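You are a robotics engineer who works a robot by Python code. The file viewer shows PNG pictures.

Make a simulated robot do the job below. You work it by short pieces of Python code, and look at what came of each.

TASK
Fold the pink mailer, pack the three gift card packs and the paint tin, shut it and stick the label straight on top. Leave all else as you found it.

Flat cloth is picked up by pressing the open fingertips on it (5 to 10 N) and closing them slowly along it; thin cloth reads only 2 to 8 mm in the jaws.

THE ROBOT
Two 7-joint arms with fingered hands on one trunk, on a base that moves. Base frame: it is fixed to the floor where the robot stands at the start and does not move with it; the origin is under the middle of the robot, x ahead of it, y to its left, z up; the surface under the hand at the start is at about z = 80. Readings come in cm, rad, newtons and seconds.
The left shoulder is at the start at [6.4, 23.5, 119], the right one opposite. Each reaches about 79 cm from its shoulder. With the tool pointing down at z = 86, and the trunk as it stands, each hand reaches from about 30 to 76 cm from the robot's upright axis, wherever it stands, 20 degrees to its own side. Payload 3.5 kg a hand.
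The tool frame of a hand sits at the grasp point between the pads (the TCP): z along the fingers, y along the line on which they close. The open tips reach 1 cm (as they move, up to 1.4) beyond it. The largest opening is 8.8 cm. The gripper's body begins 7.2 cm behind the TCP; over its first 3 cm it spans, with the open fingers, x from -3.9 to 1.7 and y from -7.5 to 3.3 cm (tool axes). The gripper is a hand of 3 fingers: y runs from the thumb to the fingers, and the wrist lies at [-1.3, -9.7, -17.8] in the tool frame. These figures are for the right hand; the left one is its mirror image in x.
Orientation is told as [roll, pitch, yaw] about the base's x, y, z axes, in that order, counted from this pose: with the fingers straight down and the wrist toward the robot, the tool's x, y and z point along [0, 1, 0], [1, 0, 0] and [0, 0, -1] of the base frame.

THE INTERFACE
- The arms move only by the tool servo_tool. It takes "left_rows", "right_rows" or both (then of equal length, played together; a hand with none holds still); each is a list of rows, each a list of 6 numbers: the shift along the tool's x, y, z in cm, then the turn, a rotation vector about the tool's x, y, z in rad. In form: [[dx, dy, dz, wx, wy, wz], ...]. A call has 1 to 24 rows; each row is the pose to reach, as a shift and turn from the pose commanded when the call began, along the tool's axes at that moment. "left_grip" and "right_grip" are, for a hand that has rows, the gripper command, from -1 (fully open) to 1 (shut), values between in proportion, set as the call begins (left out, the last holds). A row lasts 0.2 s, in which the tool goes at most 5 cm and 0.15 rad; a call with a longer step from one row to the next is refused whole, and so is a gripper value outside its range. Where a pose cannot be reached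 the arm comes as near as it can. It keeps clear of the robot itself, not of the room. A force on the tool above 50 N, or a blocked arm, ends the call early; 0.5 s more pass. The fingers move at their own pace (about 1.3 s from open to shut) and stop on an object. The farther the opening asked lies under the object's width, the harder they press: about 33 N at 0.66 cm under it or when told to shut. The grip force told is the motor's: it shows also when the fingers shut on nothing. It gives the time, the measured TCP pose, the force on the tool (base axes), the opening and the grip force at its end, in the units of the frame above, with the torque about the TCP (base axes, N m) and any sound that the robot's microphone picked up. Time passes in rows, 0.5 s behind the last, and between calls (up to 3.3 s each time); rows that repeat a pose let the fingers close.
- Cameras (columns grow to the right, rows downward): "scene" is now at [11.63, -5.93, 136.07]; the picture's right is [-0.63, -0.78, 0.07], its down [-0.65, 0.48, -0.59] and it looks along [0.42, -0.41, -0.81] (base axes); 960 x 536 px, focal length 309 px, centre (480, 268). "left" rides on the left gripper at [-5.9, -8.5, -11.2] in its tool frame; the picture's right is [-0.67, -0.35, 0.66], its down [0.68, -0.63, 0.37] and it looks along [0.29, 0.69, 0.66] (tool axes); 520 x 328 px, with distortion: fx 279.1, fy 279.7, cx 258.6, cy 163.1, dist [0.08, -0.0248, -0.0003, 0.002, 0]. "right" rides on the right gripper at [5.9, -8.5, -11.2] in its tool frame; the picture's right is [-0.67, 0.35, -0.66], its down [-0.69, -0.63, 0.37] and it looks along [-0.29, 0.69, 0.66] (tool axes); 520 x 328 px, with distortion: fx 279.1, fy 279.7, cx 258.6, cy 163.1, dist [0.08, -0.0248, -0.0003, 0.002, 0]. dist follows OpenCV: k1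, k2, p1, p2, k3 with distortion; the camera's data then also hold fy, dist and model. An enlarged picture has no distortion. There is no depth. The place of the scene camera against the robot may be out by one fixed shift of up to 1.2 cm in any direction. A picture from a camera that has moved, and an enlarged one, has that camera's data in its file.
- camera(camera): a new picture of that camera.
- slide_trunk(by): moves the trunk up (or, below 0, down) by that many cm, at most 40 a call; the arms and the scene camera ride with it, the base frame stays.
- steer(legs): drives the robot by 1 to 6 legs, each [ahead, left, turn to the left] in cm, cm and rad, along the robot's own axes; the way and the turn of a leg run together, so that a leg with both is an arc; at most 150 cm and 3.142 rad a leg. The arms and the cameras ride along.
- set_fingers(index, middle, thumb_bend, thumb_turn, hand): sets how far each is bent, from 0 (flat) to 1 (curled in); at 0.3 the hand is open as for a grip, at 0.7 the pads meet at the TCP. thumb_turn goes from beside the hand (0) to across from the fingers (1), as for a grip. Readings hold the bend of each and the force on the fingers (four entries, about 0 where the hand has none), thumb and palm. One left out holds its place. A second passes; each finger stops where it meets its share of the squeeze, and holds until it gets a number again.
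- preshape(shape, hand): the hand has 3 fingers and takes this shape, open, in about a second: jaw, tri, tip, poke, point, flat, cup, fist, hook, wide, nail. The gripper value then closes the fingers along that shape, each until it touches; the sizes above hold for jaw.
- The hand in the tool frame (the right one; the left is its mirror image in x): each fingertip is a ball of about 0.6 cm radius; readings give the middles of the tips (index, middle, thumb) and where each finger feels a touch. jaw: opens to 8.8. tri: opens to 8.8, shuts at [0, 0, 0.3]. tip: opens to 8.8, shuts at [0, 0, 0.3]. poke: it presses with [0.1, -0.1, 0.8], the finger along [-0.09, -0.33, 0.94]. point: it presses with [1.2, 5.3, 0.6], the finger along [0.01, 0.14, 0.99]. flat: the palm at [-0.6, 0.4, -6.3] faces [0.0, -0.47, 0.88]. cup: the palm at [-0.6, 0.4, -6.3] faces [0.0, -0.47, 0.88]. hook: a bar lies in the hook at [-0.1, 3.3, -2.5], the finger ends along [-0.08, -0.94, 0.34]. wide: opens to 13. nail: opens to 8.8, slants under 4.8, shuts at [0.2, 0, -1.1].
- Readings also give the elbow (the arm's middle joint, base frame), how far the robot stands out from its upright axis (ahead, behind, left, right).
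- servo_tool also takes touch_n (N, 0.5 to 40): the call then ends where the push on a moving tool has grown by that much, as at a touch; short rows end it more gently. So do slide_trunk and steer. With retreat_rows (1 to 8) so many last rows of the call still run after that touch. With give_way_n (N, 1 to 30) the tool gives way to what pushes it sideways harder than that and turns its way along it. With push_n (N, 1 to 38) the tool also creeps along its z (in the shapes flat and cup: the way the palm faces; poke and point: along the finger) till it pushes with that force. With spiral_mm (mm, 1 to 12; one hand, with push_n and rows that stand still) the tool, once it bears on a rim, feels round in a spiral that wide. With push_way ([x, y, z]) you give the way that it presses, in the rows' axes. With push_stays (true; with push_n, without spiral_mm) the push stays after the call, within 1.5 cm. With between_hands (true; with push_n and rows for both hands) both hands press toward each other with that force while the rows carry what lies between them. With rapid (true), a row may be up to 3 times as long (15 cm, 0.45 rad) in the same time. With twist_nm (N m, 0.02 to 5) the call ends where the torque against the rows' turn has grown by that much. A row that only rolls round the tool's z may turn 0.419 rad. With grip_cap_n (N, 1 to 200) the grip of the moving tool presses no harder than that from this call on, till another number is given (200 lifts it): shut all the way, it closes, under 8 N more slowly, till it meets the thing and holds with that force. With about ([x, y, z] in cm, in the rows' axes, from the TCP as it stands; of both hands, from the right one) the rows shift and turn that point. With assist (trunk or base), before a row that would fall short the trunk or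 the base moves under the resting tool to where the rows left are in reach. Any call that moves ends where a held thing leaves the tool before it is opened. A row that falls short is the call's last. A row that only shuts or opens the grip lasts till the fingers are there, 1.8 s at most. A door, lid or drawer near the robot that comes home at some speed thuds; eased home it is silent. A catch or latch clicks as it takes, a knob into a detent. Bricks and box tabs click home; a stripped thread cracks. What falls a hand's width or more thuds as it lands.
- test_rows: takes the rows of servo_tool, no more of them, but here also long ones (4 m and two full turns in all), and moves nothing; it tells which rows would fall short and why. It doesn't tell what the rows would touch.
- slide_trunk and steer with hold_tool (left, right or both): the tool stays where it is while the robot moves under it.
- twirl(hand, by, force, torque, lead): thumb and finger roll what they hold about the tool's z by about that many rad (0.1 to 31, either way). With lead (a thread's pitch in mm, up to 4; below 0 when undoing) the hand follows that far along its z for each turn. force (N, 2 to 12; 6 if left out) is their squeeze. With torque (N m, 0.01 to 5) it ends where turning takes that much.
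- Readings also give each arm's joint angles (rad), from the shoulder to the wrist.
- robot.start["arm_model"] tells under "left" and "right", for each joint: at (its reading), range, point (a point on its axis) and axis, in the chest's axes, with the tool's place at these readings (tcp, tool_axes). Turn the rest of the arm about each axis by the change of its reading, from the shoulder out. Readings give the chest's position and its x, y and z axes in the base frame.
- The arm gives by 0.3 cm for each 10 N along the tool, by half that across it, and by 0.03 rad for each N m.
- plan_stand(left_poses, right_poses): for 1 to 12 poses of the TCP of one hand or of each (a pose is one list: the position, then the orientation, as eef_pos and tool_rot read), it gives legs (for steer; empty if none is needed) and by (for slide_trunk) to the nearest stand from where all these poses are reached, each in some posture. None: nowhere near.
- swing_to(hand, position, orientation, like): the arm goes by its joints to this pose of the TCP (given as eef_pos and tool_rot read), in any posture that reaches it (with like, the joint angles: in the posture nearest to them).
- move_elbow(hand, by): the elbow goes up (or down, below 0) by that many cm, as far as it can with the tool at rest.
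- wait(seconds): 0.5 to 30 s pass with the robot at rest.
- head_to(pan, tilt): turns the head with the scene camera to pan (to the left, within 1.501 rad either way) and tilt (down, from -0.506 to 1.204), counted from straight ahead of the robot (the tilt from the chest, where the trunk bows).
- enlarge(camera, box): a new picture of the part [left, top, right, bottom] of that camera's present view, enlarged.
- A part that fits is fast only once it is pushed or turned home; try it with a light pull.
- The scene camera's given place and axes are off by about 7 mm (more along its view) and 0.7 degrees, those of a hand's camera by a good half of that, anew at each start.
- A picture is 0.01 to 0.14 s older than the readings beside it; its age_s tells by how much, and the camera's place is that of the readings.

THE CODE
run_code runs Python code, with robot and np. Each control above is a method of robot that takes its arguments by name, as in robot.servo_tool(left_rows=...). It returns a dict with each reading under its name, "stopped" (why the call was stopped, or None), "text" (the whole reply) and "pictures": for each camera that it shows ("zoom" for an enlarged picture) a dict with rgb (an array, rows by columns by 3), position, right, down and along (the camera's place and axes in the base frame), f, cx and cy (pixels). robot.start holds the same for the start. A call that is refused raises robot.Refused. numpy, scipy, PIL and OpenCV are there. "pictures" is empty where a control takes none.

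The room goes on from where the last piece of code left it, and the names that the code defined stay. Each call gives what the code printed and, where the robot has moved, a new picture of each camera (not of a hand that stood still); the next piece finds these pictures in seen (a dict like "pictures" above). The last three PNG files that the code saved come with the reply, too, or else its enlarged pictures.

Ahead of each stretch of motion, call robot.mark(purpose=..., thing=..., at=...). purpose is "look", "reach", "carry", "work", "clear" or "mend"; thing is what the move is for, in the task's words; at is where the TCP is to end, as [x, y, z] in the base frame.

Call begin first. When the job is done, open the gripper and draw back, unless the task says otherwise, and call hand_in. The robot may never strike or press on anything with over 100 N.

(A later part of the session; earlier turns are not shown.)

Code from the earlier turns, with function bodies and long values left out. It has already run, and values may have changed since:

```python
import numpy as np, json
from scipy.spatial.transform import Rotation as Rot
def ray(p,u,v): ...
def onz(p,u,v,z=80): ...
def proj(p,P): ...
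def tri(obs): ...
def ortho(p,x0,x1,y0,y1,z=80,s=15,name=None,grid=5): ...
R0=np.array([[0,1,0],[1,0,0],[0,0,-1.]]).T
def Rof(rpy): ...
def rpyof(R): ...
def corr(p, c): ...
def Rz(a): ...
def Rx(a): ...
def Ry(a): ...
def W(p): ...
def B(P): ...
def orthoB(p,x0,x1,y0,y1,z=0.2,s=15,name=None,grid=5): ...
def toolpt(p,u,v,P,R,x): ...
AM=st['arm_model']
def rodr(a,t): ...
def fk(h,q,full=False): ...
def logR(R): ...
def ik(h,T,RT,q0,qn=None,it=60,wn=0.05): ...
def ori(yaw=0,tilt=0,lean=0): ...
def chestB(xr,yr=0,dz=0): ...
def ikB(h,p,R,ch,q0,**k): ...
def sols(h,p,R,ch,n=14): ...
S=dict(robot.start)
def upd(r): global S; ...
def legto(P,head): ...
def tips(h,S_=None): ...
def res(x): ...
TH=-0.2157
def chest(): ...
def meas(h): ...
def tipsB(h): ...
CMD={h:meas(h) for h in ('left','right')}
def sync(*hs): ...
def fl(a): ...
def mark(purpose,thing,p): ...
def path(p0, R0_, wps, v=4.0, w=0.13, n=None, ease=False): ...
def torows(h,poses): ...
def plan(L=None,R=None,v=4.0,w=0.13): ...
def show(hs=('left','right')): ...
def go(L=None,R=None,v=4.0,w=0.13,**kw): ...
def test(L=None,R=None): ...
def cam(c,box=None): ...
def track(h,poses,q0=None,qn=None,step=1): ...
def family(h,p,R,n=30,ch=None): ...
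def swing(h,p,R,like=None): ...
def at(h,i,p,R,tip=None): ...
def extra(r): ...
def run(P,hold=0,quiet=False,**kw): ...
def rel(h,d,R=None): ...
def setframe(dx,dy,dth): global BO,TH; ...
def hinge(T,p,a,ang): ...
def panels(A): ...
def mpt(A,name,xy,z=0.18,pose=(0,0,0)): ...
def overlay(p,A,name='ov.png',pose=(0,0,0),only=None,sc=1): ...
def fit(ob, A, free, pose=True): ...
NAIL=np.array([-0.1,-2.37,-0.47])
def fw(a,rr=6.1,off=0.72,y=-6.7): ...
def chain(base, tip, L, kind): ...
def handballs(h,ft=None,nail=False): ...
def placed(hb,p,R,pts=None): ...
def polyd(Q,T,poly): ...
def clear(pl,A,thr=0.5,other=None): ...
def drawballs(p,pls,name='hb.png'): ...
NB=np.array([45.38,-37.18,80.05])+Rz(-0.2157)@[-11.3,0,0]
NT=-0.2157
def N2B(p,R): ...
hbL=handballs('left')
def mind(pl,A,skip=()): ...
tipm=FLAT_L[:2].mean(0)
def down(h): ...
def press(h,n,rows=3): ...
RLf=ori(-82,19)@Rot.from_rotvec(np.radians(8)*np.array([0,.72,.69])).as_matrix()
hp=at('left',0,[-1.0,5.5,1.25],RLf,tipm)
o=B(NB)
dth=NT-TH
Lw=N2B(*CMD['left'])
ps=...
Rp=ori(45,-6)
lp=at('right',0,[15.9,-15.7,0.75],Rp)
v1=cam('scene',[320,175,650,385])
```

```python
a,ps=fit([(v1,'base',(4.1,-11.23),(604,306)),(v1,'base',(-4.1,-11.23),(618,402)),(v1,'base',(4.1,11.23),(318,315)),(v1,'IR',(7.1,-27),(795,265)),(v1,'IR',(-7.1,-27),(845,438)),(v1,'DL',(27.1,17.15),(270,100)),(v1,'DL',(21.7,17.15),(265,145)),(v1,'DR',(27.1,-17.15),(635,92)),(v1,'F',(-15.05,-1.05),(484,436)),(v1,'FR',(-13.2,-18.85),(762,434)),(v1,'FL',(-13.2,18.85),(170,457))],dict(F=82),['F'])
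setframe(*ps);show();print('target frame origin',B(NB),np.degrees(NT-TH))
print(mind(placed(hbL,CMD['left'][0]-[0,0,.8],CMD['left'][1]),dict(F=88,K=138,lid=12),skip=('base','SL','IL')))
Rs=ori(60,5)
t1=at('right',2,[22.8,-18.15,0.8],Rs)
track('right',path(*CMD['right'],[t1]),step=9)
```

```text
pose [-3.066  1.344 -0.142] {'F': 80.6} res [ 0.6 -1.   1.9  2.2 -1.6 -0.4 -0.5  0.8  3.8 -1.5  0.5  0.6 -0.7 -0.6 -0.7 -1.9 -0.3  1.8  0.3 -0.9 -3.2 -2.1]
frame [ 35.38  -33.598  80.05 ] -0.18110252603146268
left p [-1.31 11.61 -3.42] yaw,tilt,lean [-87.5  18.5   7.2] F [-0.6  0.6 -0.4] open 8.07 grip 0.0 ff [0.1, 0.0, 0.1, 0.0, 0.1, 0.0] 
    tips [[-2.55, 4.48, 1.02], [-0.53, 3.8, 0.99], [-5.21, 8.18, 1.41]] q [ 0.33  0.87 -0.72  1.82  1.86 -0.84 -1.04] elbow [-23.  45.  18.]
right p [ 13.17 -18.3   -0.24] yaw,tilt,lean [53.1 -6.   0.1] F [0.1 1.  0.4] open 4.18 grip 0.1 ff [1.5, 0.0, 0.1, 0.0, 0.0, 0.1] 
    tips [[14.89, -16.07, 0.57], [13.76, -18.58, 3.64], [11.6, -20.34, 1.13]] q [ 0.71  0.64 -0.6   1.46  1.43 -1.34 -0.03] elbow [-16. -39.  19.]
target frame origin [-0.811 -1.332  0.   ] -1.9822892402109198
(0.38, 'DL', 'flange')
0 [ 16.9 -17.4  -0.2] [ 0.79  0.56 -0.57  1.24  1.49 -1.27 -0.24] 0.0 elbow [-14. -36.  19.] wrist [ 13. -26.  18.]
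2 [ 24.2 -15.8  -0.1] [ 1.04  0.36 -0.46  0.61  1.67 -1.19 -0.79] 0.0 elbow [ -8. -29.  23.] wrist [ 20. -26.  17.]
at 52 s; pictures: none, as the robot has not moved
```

```python
mark('reach','lid flap of the pink mailer',t1[0])
r=go(L=[rel('left',[0,1.2,-0.15])],R=[rel('right',[0.5,0,1.2]),at('right',2,[21.5,-18.5,1.9],Rs),at('right',2,[22.8,-18.25,0.75],Rs)+(0.8,)],v=2.5,quiet=True)
press('left',22,5)
press('right',2.5,2);show()
mark('work','lift the lid flap of the pink mailer',CMD['right'][0]+[0,.9,0])
dy=-17.35-(CMD['right'][0]+CMD['right'][1]@np.array(S['right_fingertips'][2]))[1];print(dy)
r=go(R=[rel('right',[0.2,dy,0])],v=0.25,push_n=2.5,push_way=down('right'),hold=2)
n1=cam('right',[160,190,330,328])
```

```text
None {'left_mean force': [0.26, 1.8, 11.39], 'left_still pressing with': 22, 'left_touch': [[-0.96, 8.18, -2.13], [0.89, 8.98, -1.49], [-3.9, 5.04, -3.6]], 'right_mean force': [-0.16, -0.14, -0.07]}
None {'left_mean force': [-0.1, 2.79, 22.88], 'left_still pressing with': 22, 'left_touch': [[-1.06, 8.06, -1.78], [0.96, 8.79, -1.38], [-3.91, 4.91, -3.37]], 'right_mean force': [0.06, -0.08, 0.3], 'right_still pressing with': 2.5}
left p [-1.35 12.59 -4.26] yaw,tilt,lean [-87.2  21.3   6.6] F [-1.3  1.7 23.5] open 0.0 grip 0.1 ff [8.0, 4.7, 0.0, 0.0, 11.6, 0.0] 
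    tips [[-2.56, 5.74, 0.63], [-0.59, 4.94, 0.66], [-5.21, 9.33, 0.79]] q [ 0.3   0.85 -0.68  1.75  1.99 -0.88 -1.18] elbow [-24.  44.  17.]
right p [ 24.21 -15.72  -0.23] yaw,tilt,lean [60.   5.1 -0.2] F [-0.7 -0.3  0.3] open 4.13 grip 0.1 ff [0.1, 0.0, 0.0, 0.0, 0.2, 0.1] 
    tips [[25.44, -13.56, 1.07], [24.44, -16.57, 3.6], [22.79, -18.12, 0.62]] q [ 1.02  0.36 -0.46  0.64  1.66 -1.19 -0.78] elbow [ -8. -29.  23.]
0.8743537196303741
stopped: None {'left_mean force': [0.7, 1.04, 23.08], 'left_still pressing with': 22, 'left_touch': [[-0.99, 7.84, -1.7], [0.83, 8.73, -1.21], [-3.97, 4.83, -3.28]], 'right_mean force': [-1.49, -1.94, 3.18], 'right_touch': [None, None, [-0.03, -2.46, -0.53]]}
t 57.7
right p [ 24.31 -15.    -0.33] yaw,tilt,lean [60.   5.  -0.2] F [-1.1 -2.4  3. ] open 4.15 grip 0.1 ff [0.1, 0.1, 0.0, 0.1, 4.6, 0.0] 
    tips [[25.55, -12.84, 0.96], [24.54, -15.85, 3.5], [22.89, -17.4, 0.52]] q [ 1.04  0.34 -0.46  0.61  1.65 -1.18 -0.78] elbow [ -8. -29.  23.]
at 58 s; pictures: scene, right, left, 097_zoom.png
```

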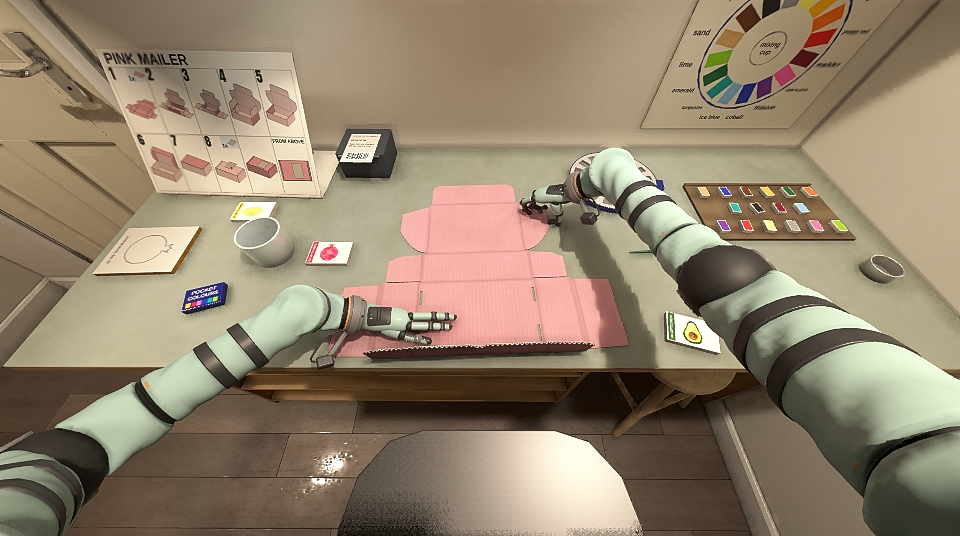

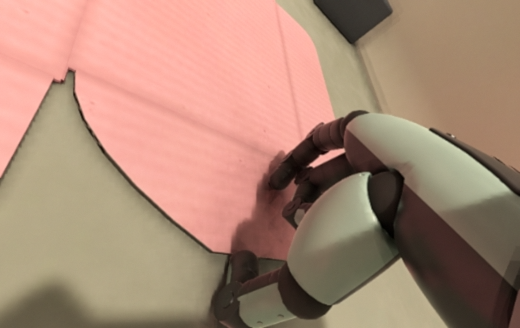

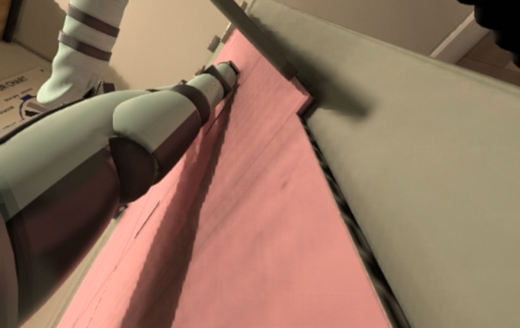

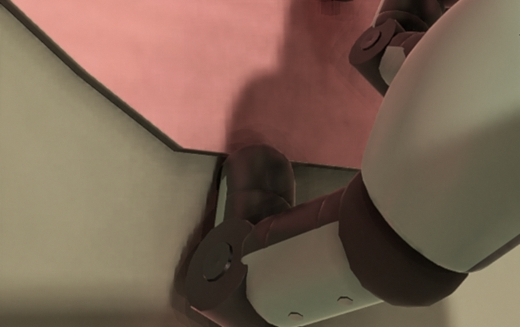

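```python
p,r_=CMD['right'];c=p+r_@NAIL;print(c)
cy,cz=-10.8,-0.03
rad=abs(c[1]-cy)-0.15
wps=[at('right',2,[c[0],cy-rad,c[2]],r_,NAIL)+(0.25,)]
for a in np.linspace(0,50,9)[1:]:
    t=np.radians(a);wps.append(at('right',2,[c[0],cy-rad*np.cos(t),cz+rad*np.sin(t)],r_,NAIL))
mark('work','lift the lid flap of the pink mailer',wps[-1][0])
r=go(R=wps,v=0.5,hold=1)
v1=cam('scene',[380,160,620,320]);overlay(v1,dict(F=81,DR=48))
```

```text
[ 23.297 -17.097  -0.107]
stopped: None {'left_still pressing with': 22, 'left_touch': [[-0.98, 7.99, -1.74], [0.88, 8.78, -1.19], [-3.79, 4.91, -3.25]]}
t 61.6
right p [ 24.36 -12.69   4.35] yaw,tilt,lean [60.   5.1 -0.2] F [ 0.3  0.2 -0.9] open 4.08 grip 0.0 ff [0.0, 0.0, 0.0, 0.2, 0.0, 0.1] 
    tips [[25.59, -10.54, 5.65], [24.59, -13.54, 8.18], [22.93, -15.09, 5.2]] q [ 1.04  0.38 -0.5   0.82  1.62 -1.24 -0.55] elbow [ -8. -30.  23.]
at 62 s; pictures: scene, right, ov.png
```

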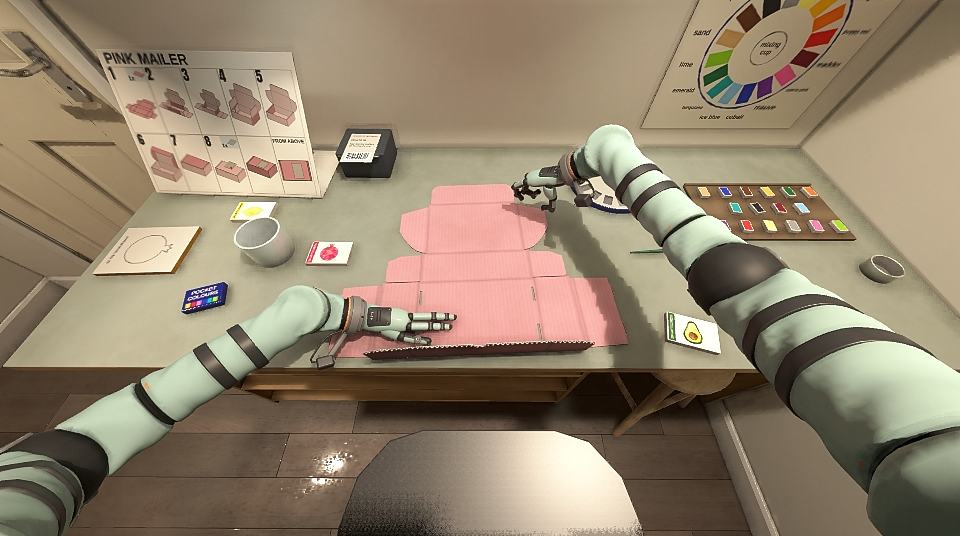

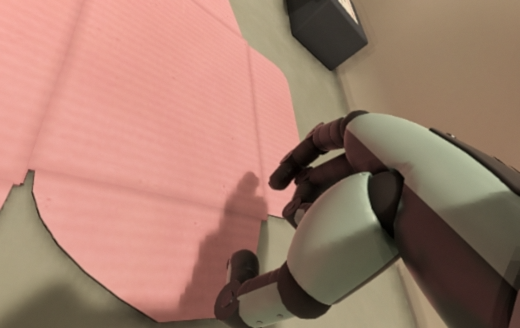

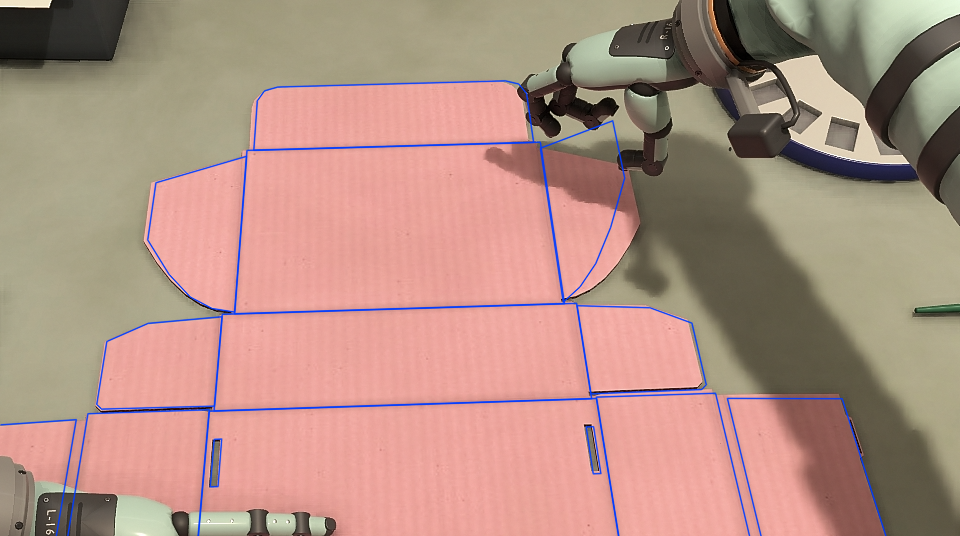

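```python
Rs=ori(60,4.5)
mark('mend','lid flap of the pink mailer',at('right',2,[23.2,-18.1,0.6],Rs)[0])
r=go(R=[at('right',2,[23.2,-18.1,2.2],Rs),at('right',2,[23.2,-18.1,0.65],Rs)+(0.8,)],v=2,quiet=True)
press('left',30,2)
press('right',2.5,2)
mark('work','lift the lid flap of the pink mailer',CMD['right'][0]+[0,1.3,0])
r=go(R=[rel('right',[0,1.35,0])],v=0.3,push_n=2.5,push_way=down('right'),hold=2)
n1=cam('right',[160,190,330,328])
```

```text
stopped: None {'left_still pressing with': 22, 'left_touch': [[-0.96, 7.95, -1.75], [0.74, 8.77, -1.31], [-3.5, 4.85, -3.21]], 'right_touch': [None, None, [-0.23, -2.39, -0.42]]}
None {'left_mean force': [0.0, 1.03, 23.18], 'left_still pressing with': 30, 'left_touch': [[-0.99, 8.14, -1.9], [0.87, 8.86, -1.39], [-3.37, 4.95, -3.4]], 'right_mean force': [0.11, -0.07, 0.2]}
None {'left_mean force': [-0.45, 2.39, 27.2], 'left_still pressing with': 30, 'left_touch': [[-1.08, 8.1, -1.89], [0.91, 8.93, -1.37], [-3.36, 5.12, -3.49]], 'right_mean force': [-0.29, 0.19, 1.45], 'right_still pressing with': 2.5, 'right_touch': [None, None, [-0.24, -2.39, -0.42]]}
stopped: None {'left_mean force': [-0.47, 2.87, 31.42], 'left_still pressing with': 30, 'left_touch': [[-0.99, 8.02, -1.8], [0.99, 8.74, -1.36], [-3.51, 4.98, -3.3]], 'right_mean force': [-0.92, -5.18, 3.19], 'right_touch': [None, None, [0.12, -2.51, -0.5]]}
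t 66.9
right p [ 24.55 -14.61  -0.32] yaw,tilt,lean [60.1  4.3 -0.1] F [ 0.5 -6.3  3.7] open 4.19 grip 0.0 ff [0.1, 0.0, 0.0, 0.0, 7.5, 0.0] 
    tips [[25.8, -12.44, 0.94], [24.82, -15.42, 3.52], [23.18, -17.21, 0.57]] q [ 1.08  0.31 -0.45  0.54  1.64 -1.18 -0.81] elbow [ -7. -28.  24.]
at 67 s; pictures: scene, right, 106_zoom.png
```

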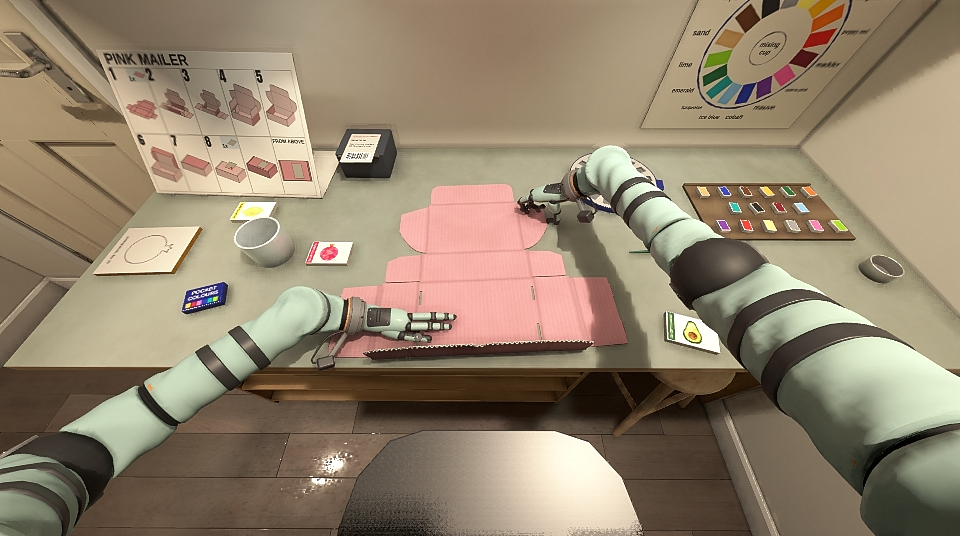

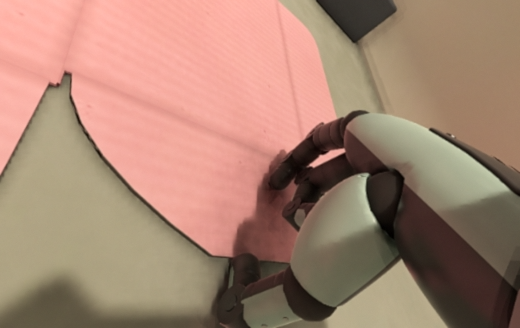

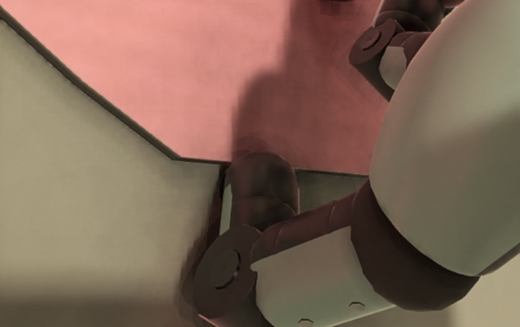

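```python
p,r_=CMD['right'];c=p+r_@NAIL;print(c)
rad=6.35;cy=c[1]+rad;cz=c[2]
def arc(a,extra=0.0):
    t=np.radians(a);return at('right',2,[c[0],cy-(rad-extra)*np.cos(t),cz+(rad-extra)*np.sin(t)],r_,NAIL)
r=go(R=[arc(5,.08),arc(10,.12),arc(16,.15)],v=0.3,hold=2)
F=np.array(r['right_mean force'])@Rz(TH);print(F)
v0=cam('scene',[380,160,620,320]);overlay(v0,dict(F=81,DR=16),'ov0.png')
if F[2]<-0.8:
    r=go(R=[arc(a,.15) for a in (23,30,37,44,52)],v=0.5,hold=2)
v1=cam('scene',[380,160,620,320]);overlay(v1,dict(F=81,DR=50))
```

```text
[ 23.512 -16.555  -0.073]
stopped: None {'left_mean force': [0.51, 0.93, 31.19], 'left_still pressing with': 30, 'left_touch': [[-0.96, 7.96, -1.8], [0.88, 8.65, -1.37], [-3.39, 4.99, -3.31]], 'right_mean force': [0.13, -1.28, 0.2]}
t 68.7
right p [ 24.66 -13.91   1.28] yaw,tilt,lean [60.2  4.3  0. ] F [-0.1  0.4 -0.3] open 4.11 grip 0.1 ff [0.1, 0.0, 0.1, 0.0, 0.0, 0.0] 
    tips [[25.9, -11.74, 2.54], [24.93, -14.72, 5.12], [23.08, -16.25, 2.27]] q [ 1.06  0.34 -0.46  0.64  1.62 -1.21 -0.71] elbow [ -8. -28.  23.]
[ 0.358 -1.236  0.2  ]
at 69 s; pictures: scene, right, left, ov0.png, ov.png
```

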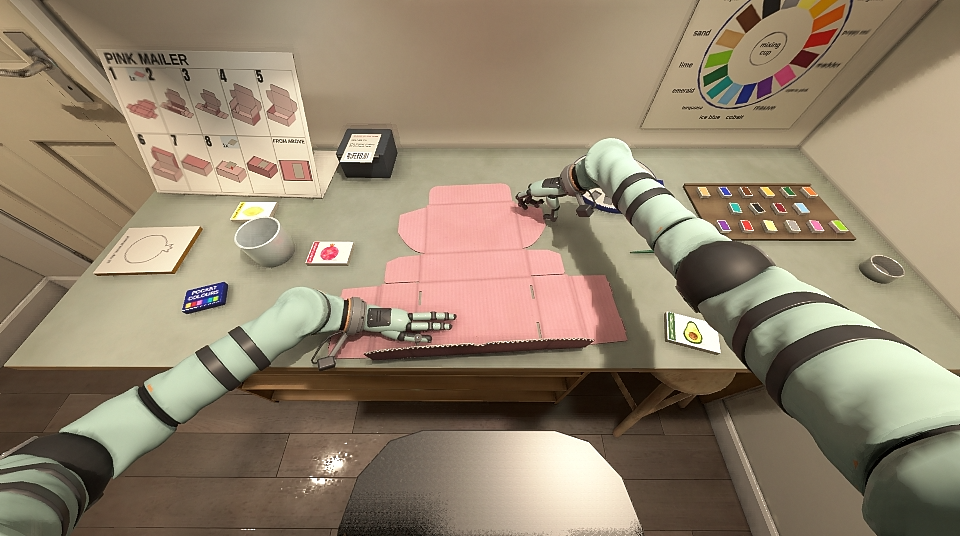

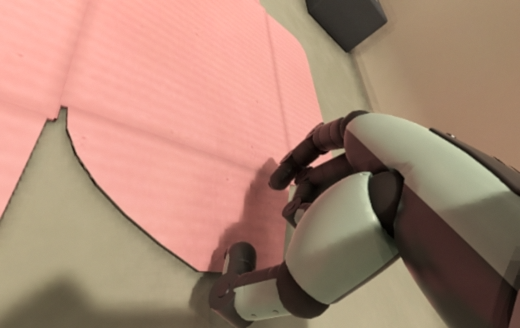

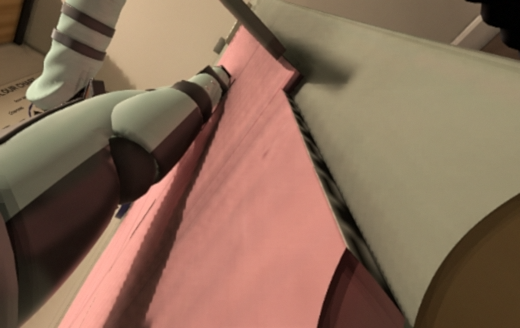

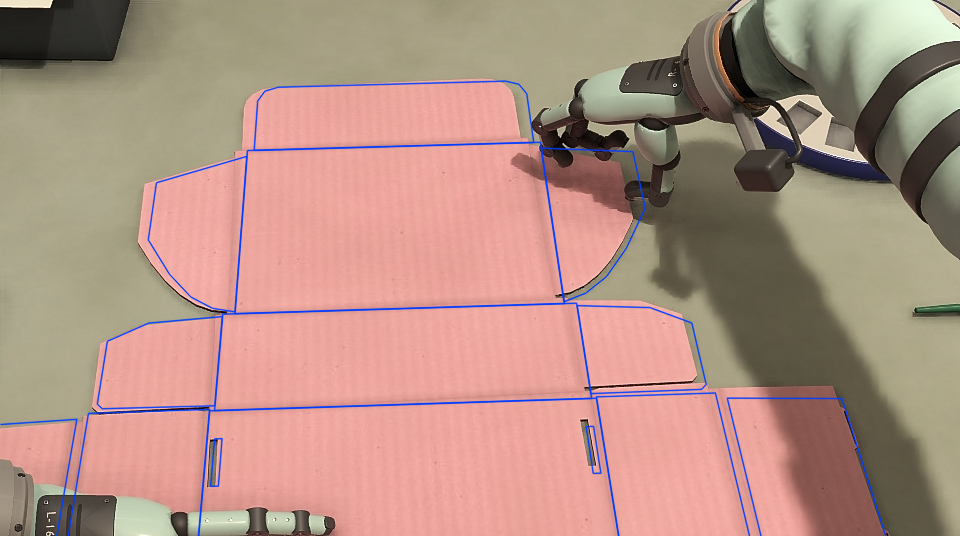

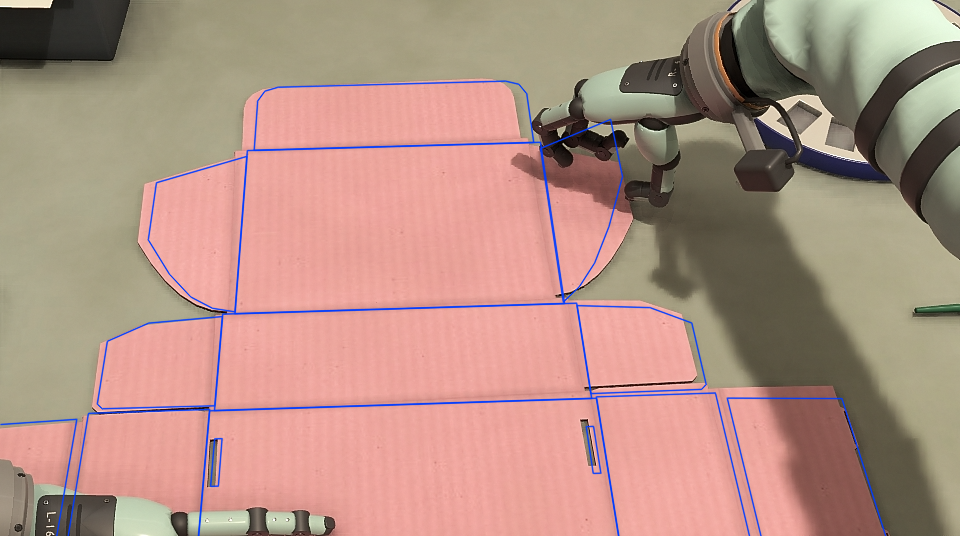

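```python
a,ps=fit([(v1,'base',(4.1,-11.23),(588,444)),(v1,'base',(4.1,11.23),(213,463)),(v1,'IR',(7.1,-27),(833,386)),(v1,'DL',(27.1,17.15),(145,184)),(v1,'DL',(21.7,17.15),(139,242)),(v1,'KR',(13.2,-18.85),(683,314)),(v1,'KL',(13.2,18.85),(101,343))],dict(F=81),[])
setframe(*ps);show();print(B(NB),np.degrees(NT-TH));print('left cam',B(seen['left']['position']))
from scipy.optimize import minimize
def shoulder(h):
    c,A=chest();return c+A@np.array(AM[h]['point'][1])
print(shoulder('left'),shoulder('right'))
def sdist(Q,Rr,A,names,side=-1):
    # clearance to panels, negative also where a ball lies on the wrong side
    out=np.full(len(Q),9.)
    for n,(T,poly) in panels(A).items():
        if n in names: out=np.minimum(out,polyd(Q,T,poly)-Rr)
    return out
N_,Pn_,Rr_=hbL;fing=np.isin(N_,['i2','m2','i1','m1'])
WR={'left':np.array([1.27,-9.7,-17.8]),'right':np.array([-1.27,-9.7,-17.8])}
def pegopt(k,x0,Rprev,xl=21.5,yl=12.5,al=15,lam=8,wsm=1.):
    A=dict(F=81,K=k,lid=lam*min(1,k/30),DL=al);PP=panels(A);T=PP['DL'][0];sh=shoulder('left')
    tgt=(T@np.array([xl,yl,-0.75,1]))[:3]
    def f(x):
        R=Rot.from_rotvec(x[3:]).as_matrix()@Rprev;tp=tgt+x[:3];p=tp-R@tipm;Q=p+Pn_@R.T
        d=np.full(len(Q),9.)
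        for n in ('DL','lid','KL','K','tuck','F','FL'): d=np.minimum(d,polyd(Q,*PP[n])-Rr_)
        lt=(Q[fing]-T[:3,3])@T[:3,:3];ins=lt[:,1]<17.2
        gap=(-lt[:,2]-Rr_[fing])[ins].min() if ins.any() else 3
        loc=T[:3,:3].T@x[:3]
        c=30*gap**2+8*(np.maximum(0,0.7-d[~fing])**2).sum()+8*(np.maximum(0,0.15+.9*(Rr_>.9)-(Q[:,2]-Rr_))**2).sum()
        c+=0.3*loc[0]**2+1.0*loc[1]**2+wsm*8*(x[3:]**2).sum()+2*max(0,np.linalg.norm(p+R@WR['left']-sh)-56.5)**2
        return c
    s=minimize(f,x0,method='Powell',options=dict(xtol=1e-2,ftol=1e-3));x=s.x
    R=Rot.from_rotvec(x[3:]).as_matrix()@Rprev;p=tgt+x[:3]-R@tipm
    return p,R,s.fun,A,T[:3,:3].T@x[:3]
Rp=ori(-60,19);peg=[]
for k in (8,20,35,50,65,80,95,110,124,138):
    p,Rp,c,A,loc=pegopt(k,np.zeros(6),Rp);peg.append((k,p,Rp))
    y=np.degrees(Rot.from_matrix(Rp@R0.T).as_euler('yxz'))
    print(k,(p+Rp@tipm).round(1),np.round([y[2],-y[0],y[1]]),round(c,1),loc.round(1),'wrist',(p+Rp@WR['left']).round(0),clear(placed(hbL,p,Rp),A,0.3))
```

```text
pose [0.219 0.101 0.023] {} res [ 0.6 -1.8 -0.4 -0.6  0.4  0.7  0.5  0.5 -0.3 -0.3  0.1  0.6 -0.9  0.8]
frame [ 35.613 -33.538  80.05 ] -0.15780890055343313
left p [-1.18 12.45 -4.3 ] yaw,tilt,lean [-88.1  22.2   6.5] F [-0.3  1.9 31.5] open 0.01 grip 0.0 ff [15.7, 5.4, 0.0, 0.1, 10.2, 0.0] 
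    tips [[-2.58, 5.64, 0.58], [-0.59, 4.89, 0.62], [-4.68, 9.4, 0.82]] q [ 0.29  0.84 -0.67  1.74  2.02 -0.88 -1.21] elbow [-24.  45.  17.]
right p [ 24.11 -14.57   1.28] yaw,tilt,lean [58.9  4.3  0. ] F [-0.1  0.4 -0.3] open 4.11 grip 0.1 ff [0.1, 0.0, 0.1, 0.0, 0.0, 0.0] 
    tips [[25.4, -12.43, 2.54], [24.36, -15.39, 5.12], [22.47, -16.88, 2.27]] q [ 1.06  0.34 -0.46  0.64  1.62 -1.21 -0.71] elbow [ -9. -28.  23.]
[-1.063 -1.408  0.   ] -3.316915669660417
left cam [-8.415 24.48   2.13 ]
[-31.5    24.322  39.079] [-35.944 -23.013  37.71 ]
8 [22.4 15.5  1.6] [-65.  17.  -7.] 7.4 [ 1.   2.6 -1.2] wrist [15. 36. 12.] [('DL', 'i1', -0.3), ('DL', 'i2', -0.0)]
20 [21.1 14.9  2.7] [-54.  18.  -2.] 3.2 [-0.6  1.6 -2.8] wrist [ 9. 34. 13.] []
35 [22.8 15.2  8.8] [-50.  30.  20.] 13.4 [ 3.2  1.8 -3.1] wrist [ 7. 33. 14.] [('DL', 'i0', 0.3)]
50 [16.8 14.1  9.1] [-62.  38.  20.] 2.4 [-1.3  1.  -1.9] wrist [ 6. 36. 11.] [('DL', 'i1', 0.2)]
65 [14.1 13.8 11. ] [-65.  46.  22.] 1.5 [-1.4  0.7 -1.8] wrist [ 6. 36. 10.] []
80 [10.8 13.6 12.4] [-67.  53.  23.] 1.4 [-1.4  0.6 -1.5] wrist [ 4. 37.  9.] [('DL', 'i1', 0.2)]
95 [ 7.7 13.7 12.6] [-65.  54.  23.] 2.0 [-1.6  0.6 -1.7] wrist [ 1. 37.  9.] [('DL', 'i1', 0.2)]
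110 [ 3.1 12.8 13.2] [-86.  45.  22.] 0.9 [ 0.  -0.  -0.7] wrist [ 3. 37. 13.] [('DL', 'i1', 0.3), ('DL', 'i2', 0.0)]
124 [-0.  12.8 11.6] [-86.  45.  22.] 0.0 [ 0.   0.  -0.6] wrist [-0. 37. 11.] [('DL', 'i2', 0.0)]
138 [-2.6 12.8  9.4] [-86.  44.  22.] 0.0 [ 0.  -0.  -0.5] wrist [-3. 37.  9.] [('DL', 'i2', 0.0)]
at 69 s; pictures: none, as the robot has not moved
```

```python
NAIL_R=np.array([[0.02,2.65,-1.12],[-0.75,-0.3,-3.91],[-0.04,-2.87,-1.06]])
hbR=handballs('right',NAIL_R,nail=True)
def ang(R):
    y=np.degrees(Rot.from_matrix(R@R0.T).as_euler('yxz'));return np.round([y[2],-y[0],y[1]])
def hookopt(k,Rprev,hb,tip,xl=23.0,yl=-15.6,al=8,lam=8,wsm=4.,h='right',mg=0.5):
    A=dict(F=81,K=k,lid=lam*min(1,k/30),DR=al*min(1,k/30));PP=panels(A);T=PP['DR'][0];sh=shoulder(h);N,Pn,Rr=hb
    tgt=(T@np.array([xl,yl,-0.65,1]))[:3];oth=N!='t2';inner=np.isin(N,['i1','i2','m1','m2','i0','m0'])
    def f(x):
        R=Rot.from_rotvec(x).as_matrix()@Rprev;p=tgt-R@tip;Q=p+Pn@R.T
        d=np.full(len(Q),9.)
        for n in ('DR','lid','KR','K','tuck','F','FR','SR','IR'): d=np.minimum(d,polyd(Q,*PP[n])-Rr)
        lz=((Q[inner]-T[:3,3])@T[:3,:3])[:,2]
        c=8*(np.maximum(0,mg-d[oth])**2).sum()+8*(np.maximum(0,-0.1-d[~oth])**2).sum()+8*(np.maximum(0,1.2-lz)**2).sum()+8*(np.maximum(0,0.05+1.2*(Rr>.88)-(Q[:,2]-Rr))**2).sum()
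        return c+wsm*(x**2).sum()+2*max(0,np.linalg.norm(p+R@WR[h]-sh)-57)**2
    s=minimize(f,np.zeros(3),method='Nelder-Mead',options=dict(xatol=2e-3,fatol=1e-3,initial_simplex=np.vstack([np.zeros(3),np.eye(3)*.15])))
    R=Rot.from_rotvec(s.x).as_matrix()@Rprev
    return tgt-R@tip,R,s.fun,A
Rp=ori(52,25);pp=[]
for k in (6,18,30,42,54,66,78,90,102,114,126,138):
    p,Rp,c,A=hookopt(k,Ry(-np.radians(7))@Rp if k>6 else Rp,hbR,NAIL_R[2]);pp.append((p,Rp))
    print(k,(p+Rp@NAIL_R[2]).round(1),ang(Rp),round(c,1),'wrist',(p+Rp@WR['right']).round(0),clear(placed(hbR,p,Rp),A,0.3))
track('right',pp);
```

```text
6 [ 23.  -15.6   1.3] [ 75.  27. -26.] 12.4 wrist [ 15. -28.  13.] [('DR', 't1', -0.4), ('DR', 't2', -0.2)]
18 [ 22.2 -15.6   5.1] [ 77.  43. -43.] 4.4 wrist [ 14. -31.  11.] [('DR', 't1', -0.0), ('DR', 't2', 0.0)]
30 [ 20.4 -15.7   8.6] [ 75.  58. -54.] 0.7 wrist [ 14. -32.  11.] [('DR', 't1', 0.3), ('DR', 't2', 0.0)]
42 [ 18.3 -15.7  11.1] [ 74.  67. -61.] 0.1 wrist [ 14. -33.  12.] [('DR', 't2', 0.0)]
54 [ 15.8 -15.7  13. ] [ 70.  73. -67.] 0.0 wrist [ 12. -33.  14.] [('DR', 't2', 0.0)]
66 [ 13.  -15.7  14.4] [ 63.  81. -74.] 0.0 wrist [  9. -33.  14.] [('DR', 't2', 0.0)]
78 [  9.9 -15.7  15.2] [ 46.  99. -80.] 0.0 wrist [  6. -33.  15.] [('DR', 't2', 0.0)]
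90 [  6.7 -15.7  15.3] [  4. 142. -83.] 0.0 wrist [  3. -33.  14.] [('DR', 't2', 0.0)]
102 [  3.5 -15.7  14.8] [ -44. -169.  -81.] 0.0 wrist [  0. -33.  14.] [('DR', 't2', 0.0)]
114 [  0.6 -15.7  13.6] [ -63. -149.  -75.] 0.0 wrist [ -3. -33.  12.] [('DR', 't2', 0.0)]
126 [ -2.1 -15.7  11.8] [ -71. -140.  -70.] 0.0 wrist [ -5. -33.  10.] [('DR', 't2', 0.0)]
138 [ -4.3 -15.7   9.5] [ -83. -125.  -75.] 0.2 wrist [ -6. -34.  10.] [('DR', 't2', 0.0)]
0 [ 23.6 -12.6   1.6] [ 0.86  0.3  -0.22  0.74  1.94 -1.18 -1.64] 0.0 elbow [-13. -29.  19.] wrist [ 15. -28.  13.]
1 [ 21.9 -12.7   6. ] [ 0.81  0.29 -0.06  0.75  2.24 -1.47 -2.  ] 0.0 elbow [-14. -29.  18.] wrist [ 14. -31.  11.]
2 [ 19.6 -12.9   9.7] [ 0.79  0.29  0.01  0.77  2.45 -1.73 -2.1 ] 0.0 elbow [-14. -30.  17.] wrist [ 14. -32.  11.]
3 [ 17.  -13.1  12.1] [ 0.78  0.29  0.05  0.82  2.59 -1.95 -2.08] 0.0 elbow [-14. -30.  17.] wrist [ 14. -33.  12.]
4 [ 14.3 -13.1  13.9] [ 0.68  0.28  0.08  1.03  2.6  -1.99 -2.06] 0.0 elbow [-17. -30.  15.] wrist [ 12. -33.  14.]
5 [ 11.3 -13.2  15.1] [ 0.58  0.26  0.11  1.23  2.61 -2.01 -2.07] 0.0 elbow [-20. -30.  13.] wrist [  9. -33.  14.]
6 [  8.1 -13.2  15.7] [ 0.48  0.24  0.13  1.39  2.62 -2.05 -2.1 ] 0.0 elbow [-22. -30.  12.] wrist [  6. -33.  15.]
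7 [  4.9 -13.2  15.6] [ 0.38  0.22  0.15  1.52  2.63 -2.1  -2.16] 0.0 elbow [-25. -30.  10.] wrist [  3. -33.  14.]
8 [  1.7 -13.2  14.8] [ 0.29  0.2   0.15  1.62  2.66 -2.15 -2.24] 0.0 elbow [-28. -29.   9.] wrist [  0. -33.  14.]
9 [ -1.3 -13.2  13.4] [ 0.2   0.18  0.16  1.68  2.68 -2.22 -2.35] 0.0 elbow [-31. -29.   9.] wrist [ -3. -33.  12.]
10 [ -3.9 -13.2  11.4] [ 0.13  0.17  0.15  1.7   2.69 -2.28 -2.47] 0.0 elbow [-33. -29.   8.] wrist [ -5. -33.  10.]
11 [ -6.3 -13.4   9. ] [ 0.07  0.23  0.09  1.73  2.66 -2.28 -2.44] 0.0 elbow [-35. -30.   8.] wrist [ -6. -34.  10.]
at 69 s; pictures: none, as the robot has not moved
```

```python
Rg=ori(-4,4)
wpL=[rel('left',[0.5,0,3.5]),([-4.5,8,10.5],ori(-45,10))]
Re=ori(66,30,-20)
wpR=[at('right',2,[21.5,-20.5,2.6],ori(62,20,-12)),at('right',2,[21,-22.5,1.5],Re)]
P=plan(L=wpL,R=wpR,v=3)
q=track('left',P['left'],step=4);track('left',path(*P['left'][-1],[([-8.6,3,10],Rg),([-8.6,3,5.3],Rg),([-8.6,3,12.3],Rg)]),q,step=3);track('right',P['right'],step=4)
print(clear(placed(hbR,*wpR[-1]),dict(F=81),1))
test(L=wpL+[([-8.6,3,10],Rg),([-8.6,3,5.3],Rg),([-8.6,3,12.3],Rg)],R=wpR+[wpR[-1]]*3)
```

```text
0 [-0.7 12.7 -2.6] [ 0.35  0.89 -0.71  1.8   1.92 -0.86 -1.07] 0.0 elbow [-23.  46.  18.] wrist [-2. 27. 11.]
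4 [-2.8 10.1  5. ] [ 0.31  0.94 -0.68  2.25  1.09 -0.89  0.15] 0.0 elbow [-24.  47.  19.] wrist [-8. 23. 20.]
7 [-4.5  8.  10.5] [ 0.35  0.74 -0.63  2.49  0.92 -1.53  0.9 ] 0.0 elbow [-22.  43.  15.] wrist [-13.  18.  26.]
0 [-5.2  7.2 10.4] [ 0.34  0.64 -0.68  2.49  0.84 -1.72  1.07] 1.03 elbow [-23.  40.  13.] wrist [-14.  16.  26.]
1 [-5.9  6.3 10.3] [ 0.32  0.52 -0.72  2.49  0.78 -1.92  1.23] 1.47 elbow [-23.  37.  12.] wrist [-15.  14.  26.]
2 [-6.6  5.5 10.2] [ 0.3   0.4  -0.77  2.49  0.71 -2.1   1.35] 1.0 elbow [-24.  34.  10.] wrist [-16.  11.  26.]
3 [-7.3  4.6 10.2] [ 0.26  0.27 -0.81  2.49  0.63 -2.26  1.46] 0.0 elbow [-26.  30.   9.] wrist [-18.   9.  27.]
6 [-8.6  3.   5.8] [ 0.21  0.19 -0.96  2.34  0.4  -2.29  1.69] 0.0 elbow [-28.  28.   8.] wrist [-19.   5.  23.]
8 [-8.6  3.  12.3] [ 0.18 -0.05 -0.85  2.44  0.47 -2.57  1.57] 0.0 elbow [-30.  21.   8.] wrist [-19.   5.  29.]
0 [ 23.9 -15.4   1.6] [ 1.01  0.37 -0.43  0.71  1.64 -1.18 -0.78] 0.0 elbow [-10. -29.  23.] wrist [ 18. -26.  18.]
4 [ 23.  -18.1   2.4] [ 0.81  0.43 -0.28  0.93  1.77 -1.11 -1.12] 0.0 elbow [-14. -33.  19.] wrist [ 14. -31.  16.]
7 [ 22.3 -19.8   1.9] [ 0.76  0.4  -0.14  0.84  1.99 -1.22 -1.5 ] 0.0 elbow [-15. -33.  18.] wrist [ 13. -35.  12.]
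[('table', 't1', 0.5), ('table', 't2', 0.5)]
every row is in reach
left fingertips at the last pose, as now bent (base frame): [[35.1, -32.0, 94.5], [36.3, -30.3, 94.1], [31.3, -33.2, 96.2]]
right fingertips at the last pose, as now bent (base frame): [[54.8, -54.8, 84.0], [53.0, -58.2, 85.2], [52.9, -59.0, 81.6]]
at 69 s; pictures: scene
```

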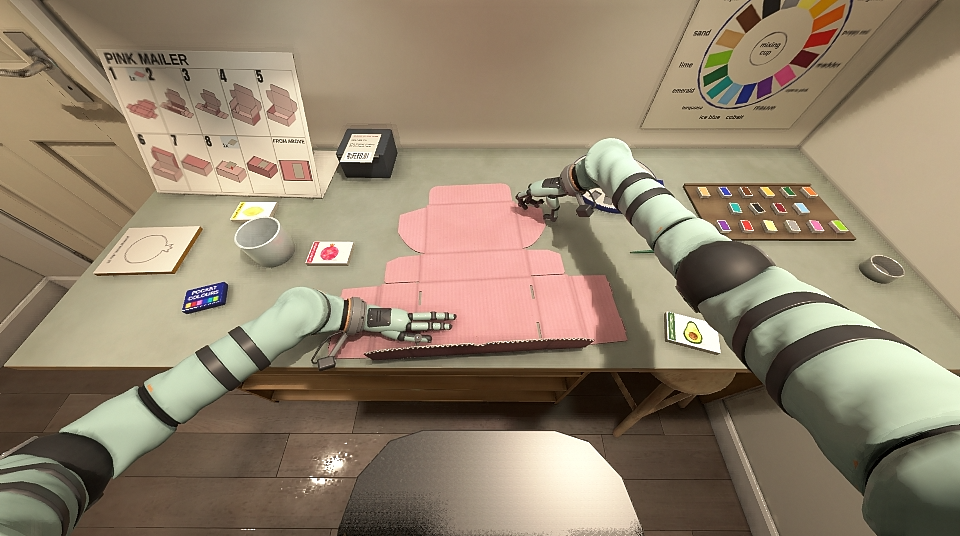

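```python
Rg=ori(0,5,-18)
wpL=[rel('left',[0.7,-0.5,3.5]),([-2.5,3.5,9.5],ori(-45,8,-8))]
P=plan(L=wpL,R=wpR,v=3)
q=track('left',P['left'],step=8);track('left',path(*P['left'][-1],[([-8.8,-2.2,10],Rg),([-8.6,-3,5.3],Rg),([-8.6,-3,12.3],Rg)]),q,step=3)
mark('reach','front wall of the pink mailer',[-8.6,-3,5.3])
r=run(P,quiet=True)
r=upd(robot.preshape(shape='jaw',hand='left'))
r=go(L=[([-8.9,-1.5,9.8],Rg),([-8.65,-3,5.4],Rg,1.5)],v=2.5,left_grip=0.1)
v1=cam('scene',[320,175,650,385]);overlay(v1,dict(F=81))
```

```text
0 [-0.6 12.3 -2.5] [ 0.36  0.88 -0.72  1.79  1.91 -0.86 -1.05] 0.0 elbow [-22.  46.  18.] wrist [-1. 27. 11.]
7 [-2.5  3.5  9.5] [ 0.5   0.67 -0.72  2.31  0.99 -1.46  0.97] 0.0 elbow [-18.  40.  16.] wrist [-9. 15. 25.]
0 [-3.4  2.7  9.6] [ 0.47  0.6  -0.74  2.35  0.9  -1.57  1.13] 0.0 elbow [-19.  38.  14.] wrist [-10.  13.  25.]
3 [-6.2  0.1  9.8] [ 0.34  0.35 -0.83  2.41  0.63 -1.92  1.53] 0.0 elbow [-23.  32.  10.] wrist [-16.   9.  25.]
6 [-8.8 -2.4  9.1] [ 0.21  0.12 -0.96  2.36  0.34 -2.12  1.79] 0.0 elbow [-29.  25.   8.] wrist [-20.   4.  25.]
9 [-8.6 -3.  12.3] [ 0.21 -0.01 -0.92  2.38  0.38 -2.26  1.76] 0.0 elbow [-29.  22.   8.] wrist [-20.   3.  28.]
t 74.4
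left p [-8.75 -2.95  4.96] yaw,tilt,lean [ -0.    5.2 -18. ] F [ 1.1 -0.7 -0.4] open 3.96 grip 0.1 ff [0.1, 0.0, 0.1, 0.0, 0.1, 0.1] 
    tips [[-6.16, -3.4, 4.97], [-6.19, -2.14, 4.58], [-11.28, -3.07, 4.57]] q [ 0.18  0.18 -1.01  2.27  0.21 -1.93  1.79] elbow [-29.  27.   7.]
at 74 s; pictures: scene, right, left, ov.png
```

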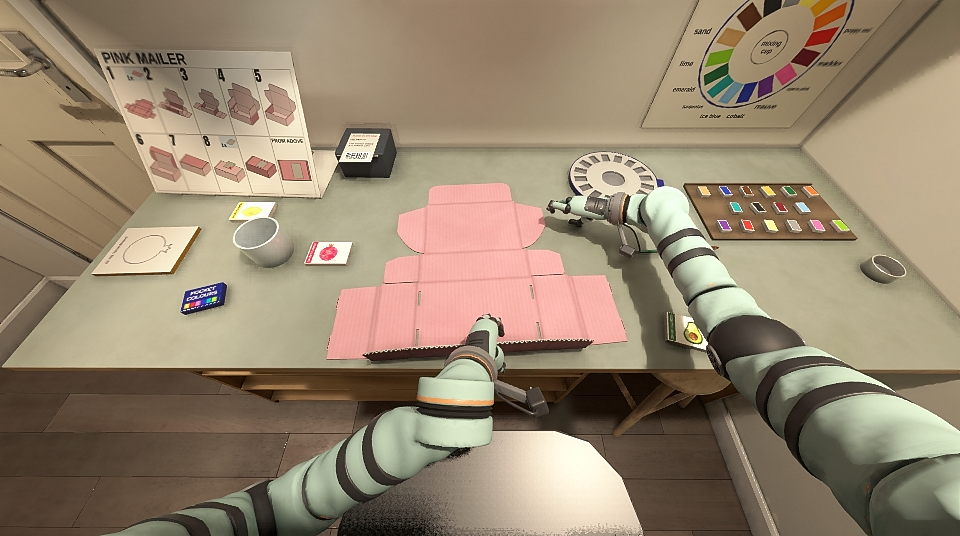

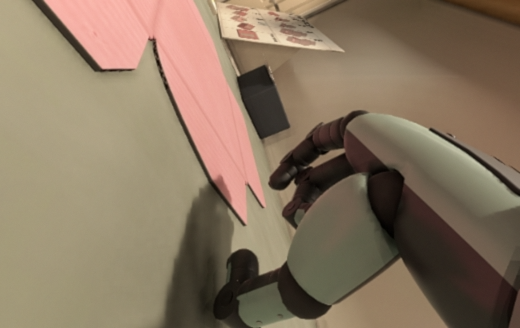

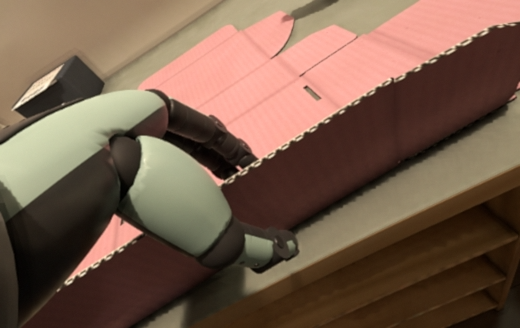

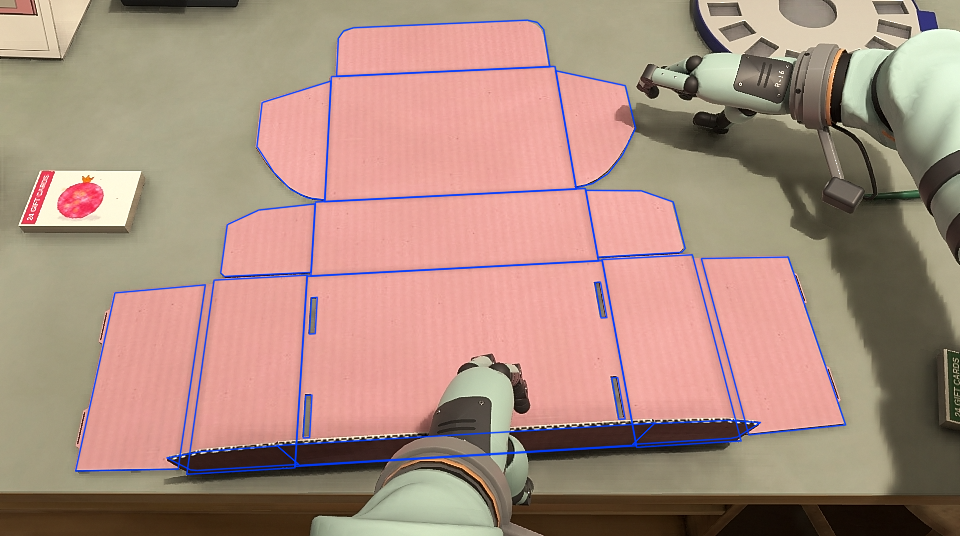

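```python
sync('left');GP=CMD['left']
mark('work','lift the pink mailer by its front wall',GP[0]+[0,0,6.5])
r=run({'left':[([-8.6,-3,5.0],Rg)]},left_grip=1,grip_cap_n=20,hold=3)
r=go(L=[([-8.6,-3,11.5],Rz(-0.045)@Rg)],v=1.5)
v1=cam('scene',[320,150,650,385])
n1=cam('right',[60,0,380,328])
```

```text
stopped: None {'left_mean force': [0.08, 0.12, -0.37], 'left_touch': [None, [0.86, 0.42, 0.39], None], 'right_mean force': [0.03, -0.11, 0.11]}
t 75.7
left p [-8.51 -3.08  5.13] yaw,tilt,lean [  0.1   4.6 -17.9] F [ 0.4 -0.   0.5] open 1.05 grip 0.0 ff [0.0, 0.4, 0.0, 0.1, 0.1, 0.0] 
    tips [[-7.59, -3.63, 5.06], [-7.54, -2.37, 4.57], [-9.86, -3.21, 4.85]] q [ 0.18  0.17 -1.    2.27  0.23 -1.94  1.78] elbow [-29.  27.   8.]
stopped: None {'left_touch': [[-0.41, 0.06, 0.32], [0.97, 0.08, 0.03], [-0.02, -0.22, 0.2]]}
t 77.2
left p [-8.49 -3.02 11.41] yaw,tilt,lean [ -2.3   4.8 -17.7] F [-0.3 -0.2 -0.4] open 0.04 grip 20.4 ff [13.5, 4.4, 0.0, 0.0, 17.9, 0.1] 
    tips [[-8.25, -3.57, 11.36], [-7.94, -2.15, 10.94], [-9.16, -3.03, 11.29]] q [ 0.18  0.   -0.91  2.4   0.36 -2.2   1.67] elbow [-29.  22.   8.]
at 77 s; pictures: scene, left, 121_zoom.png, 122_zoom.png
```

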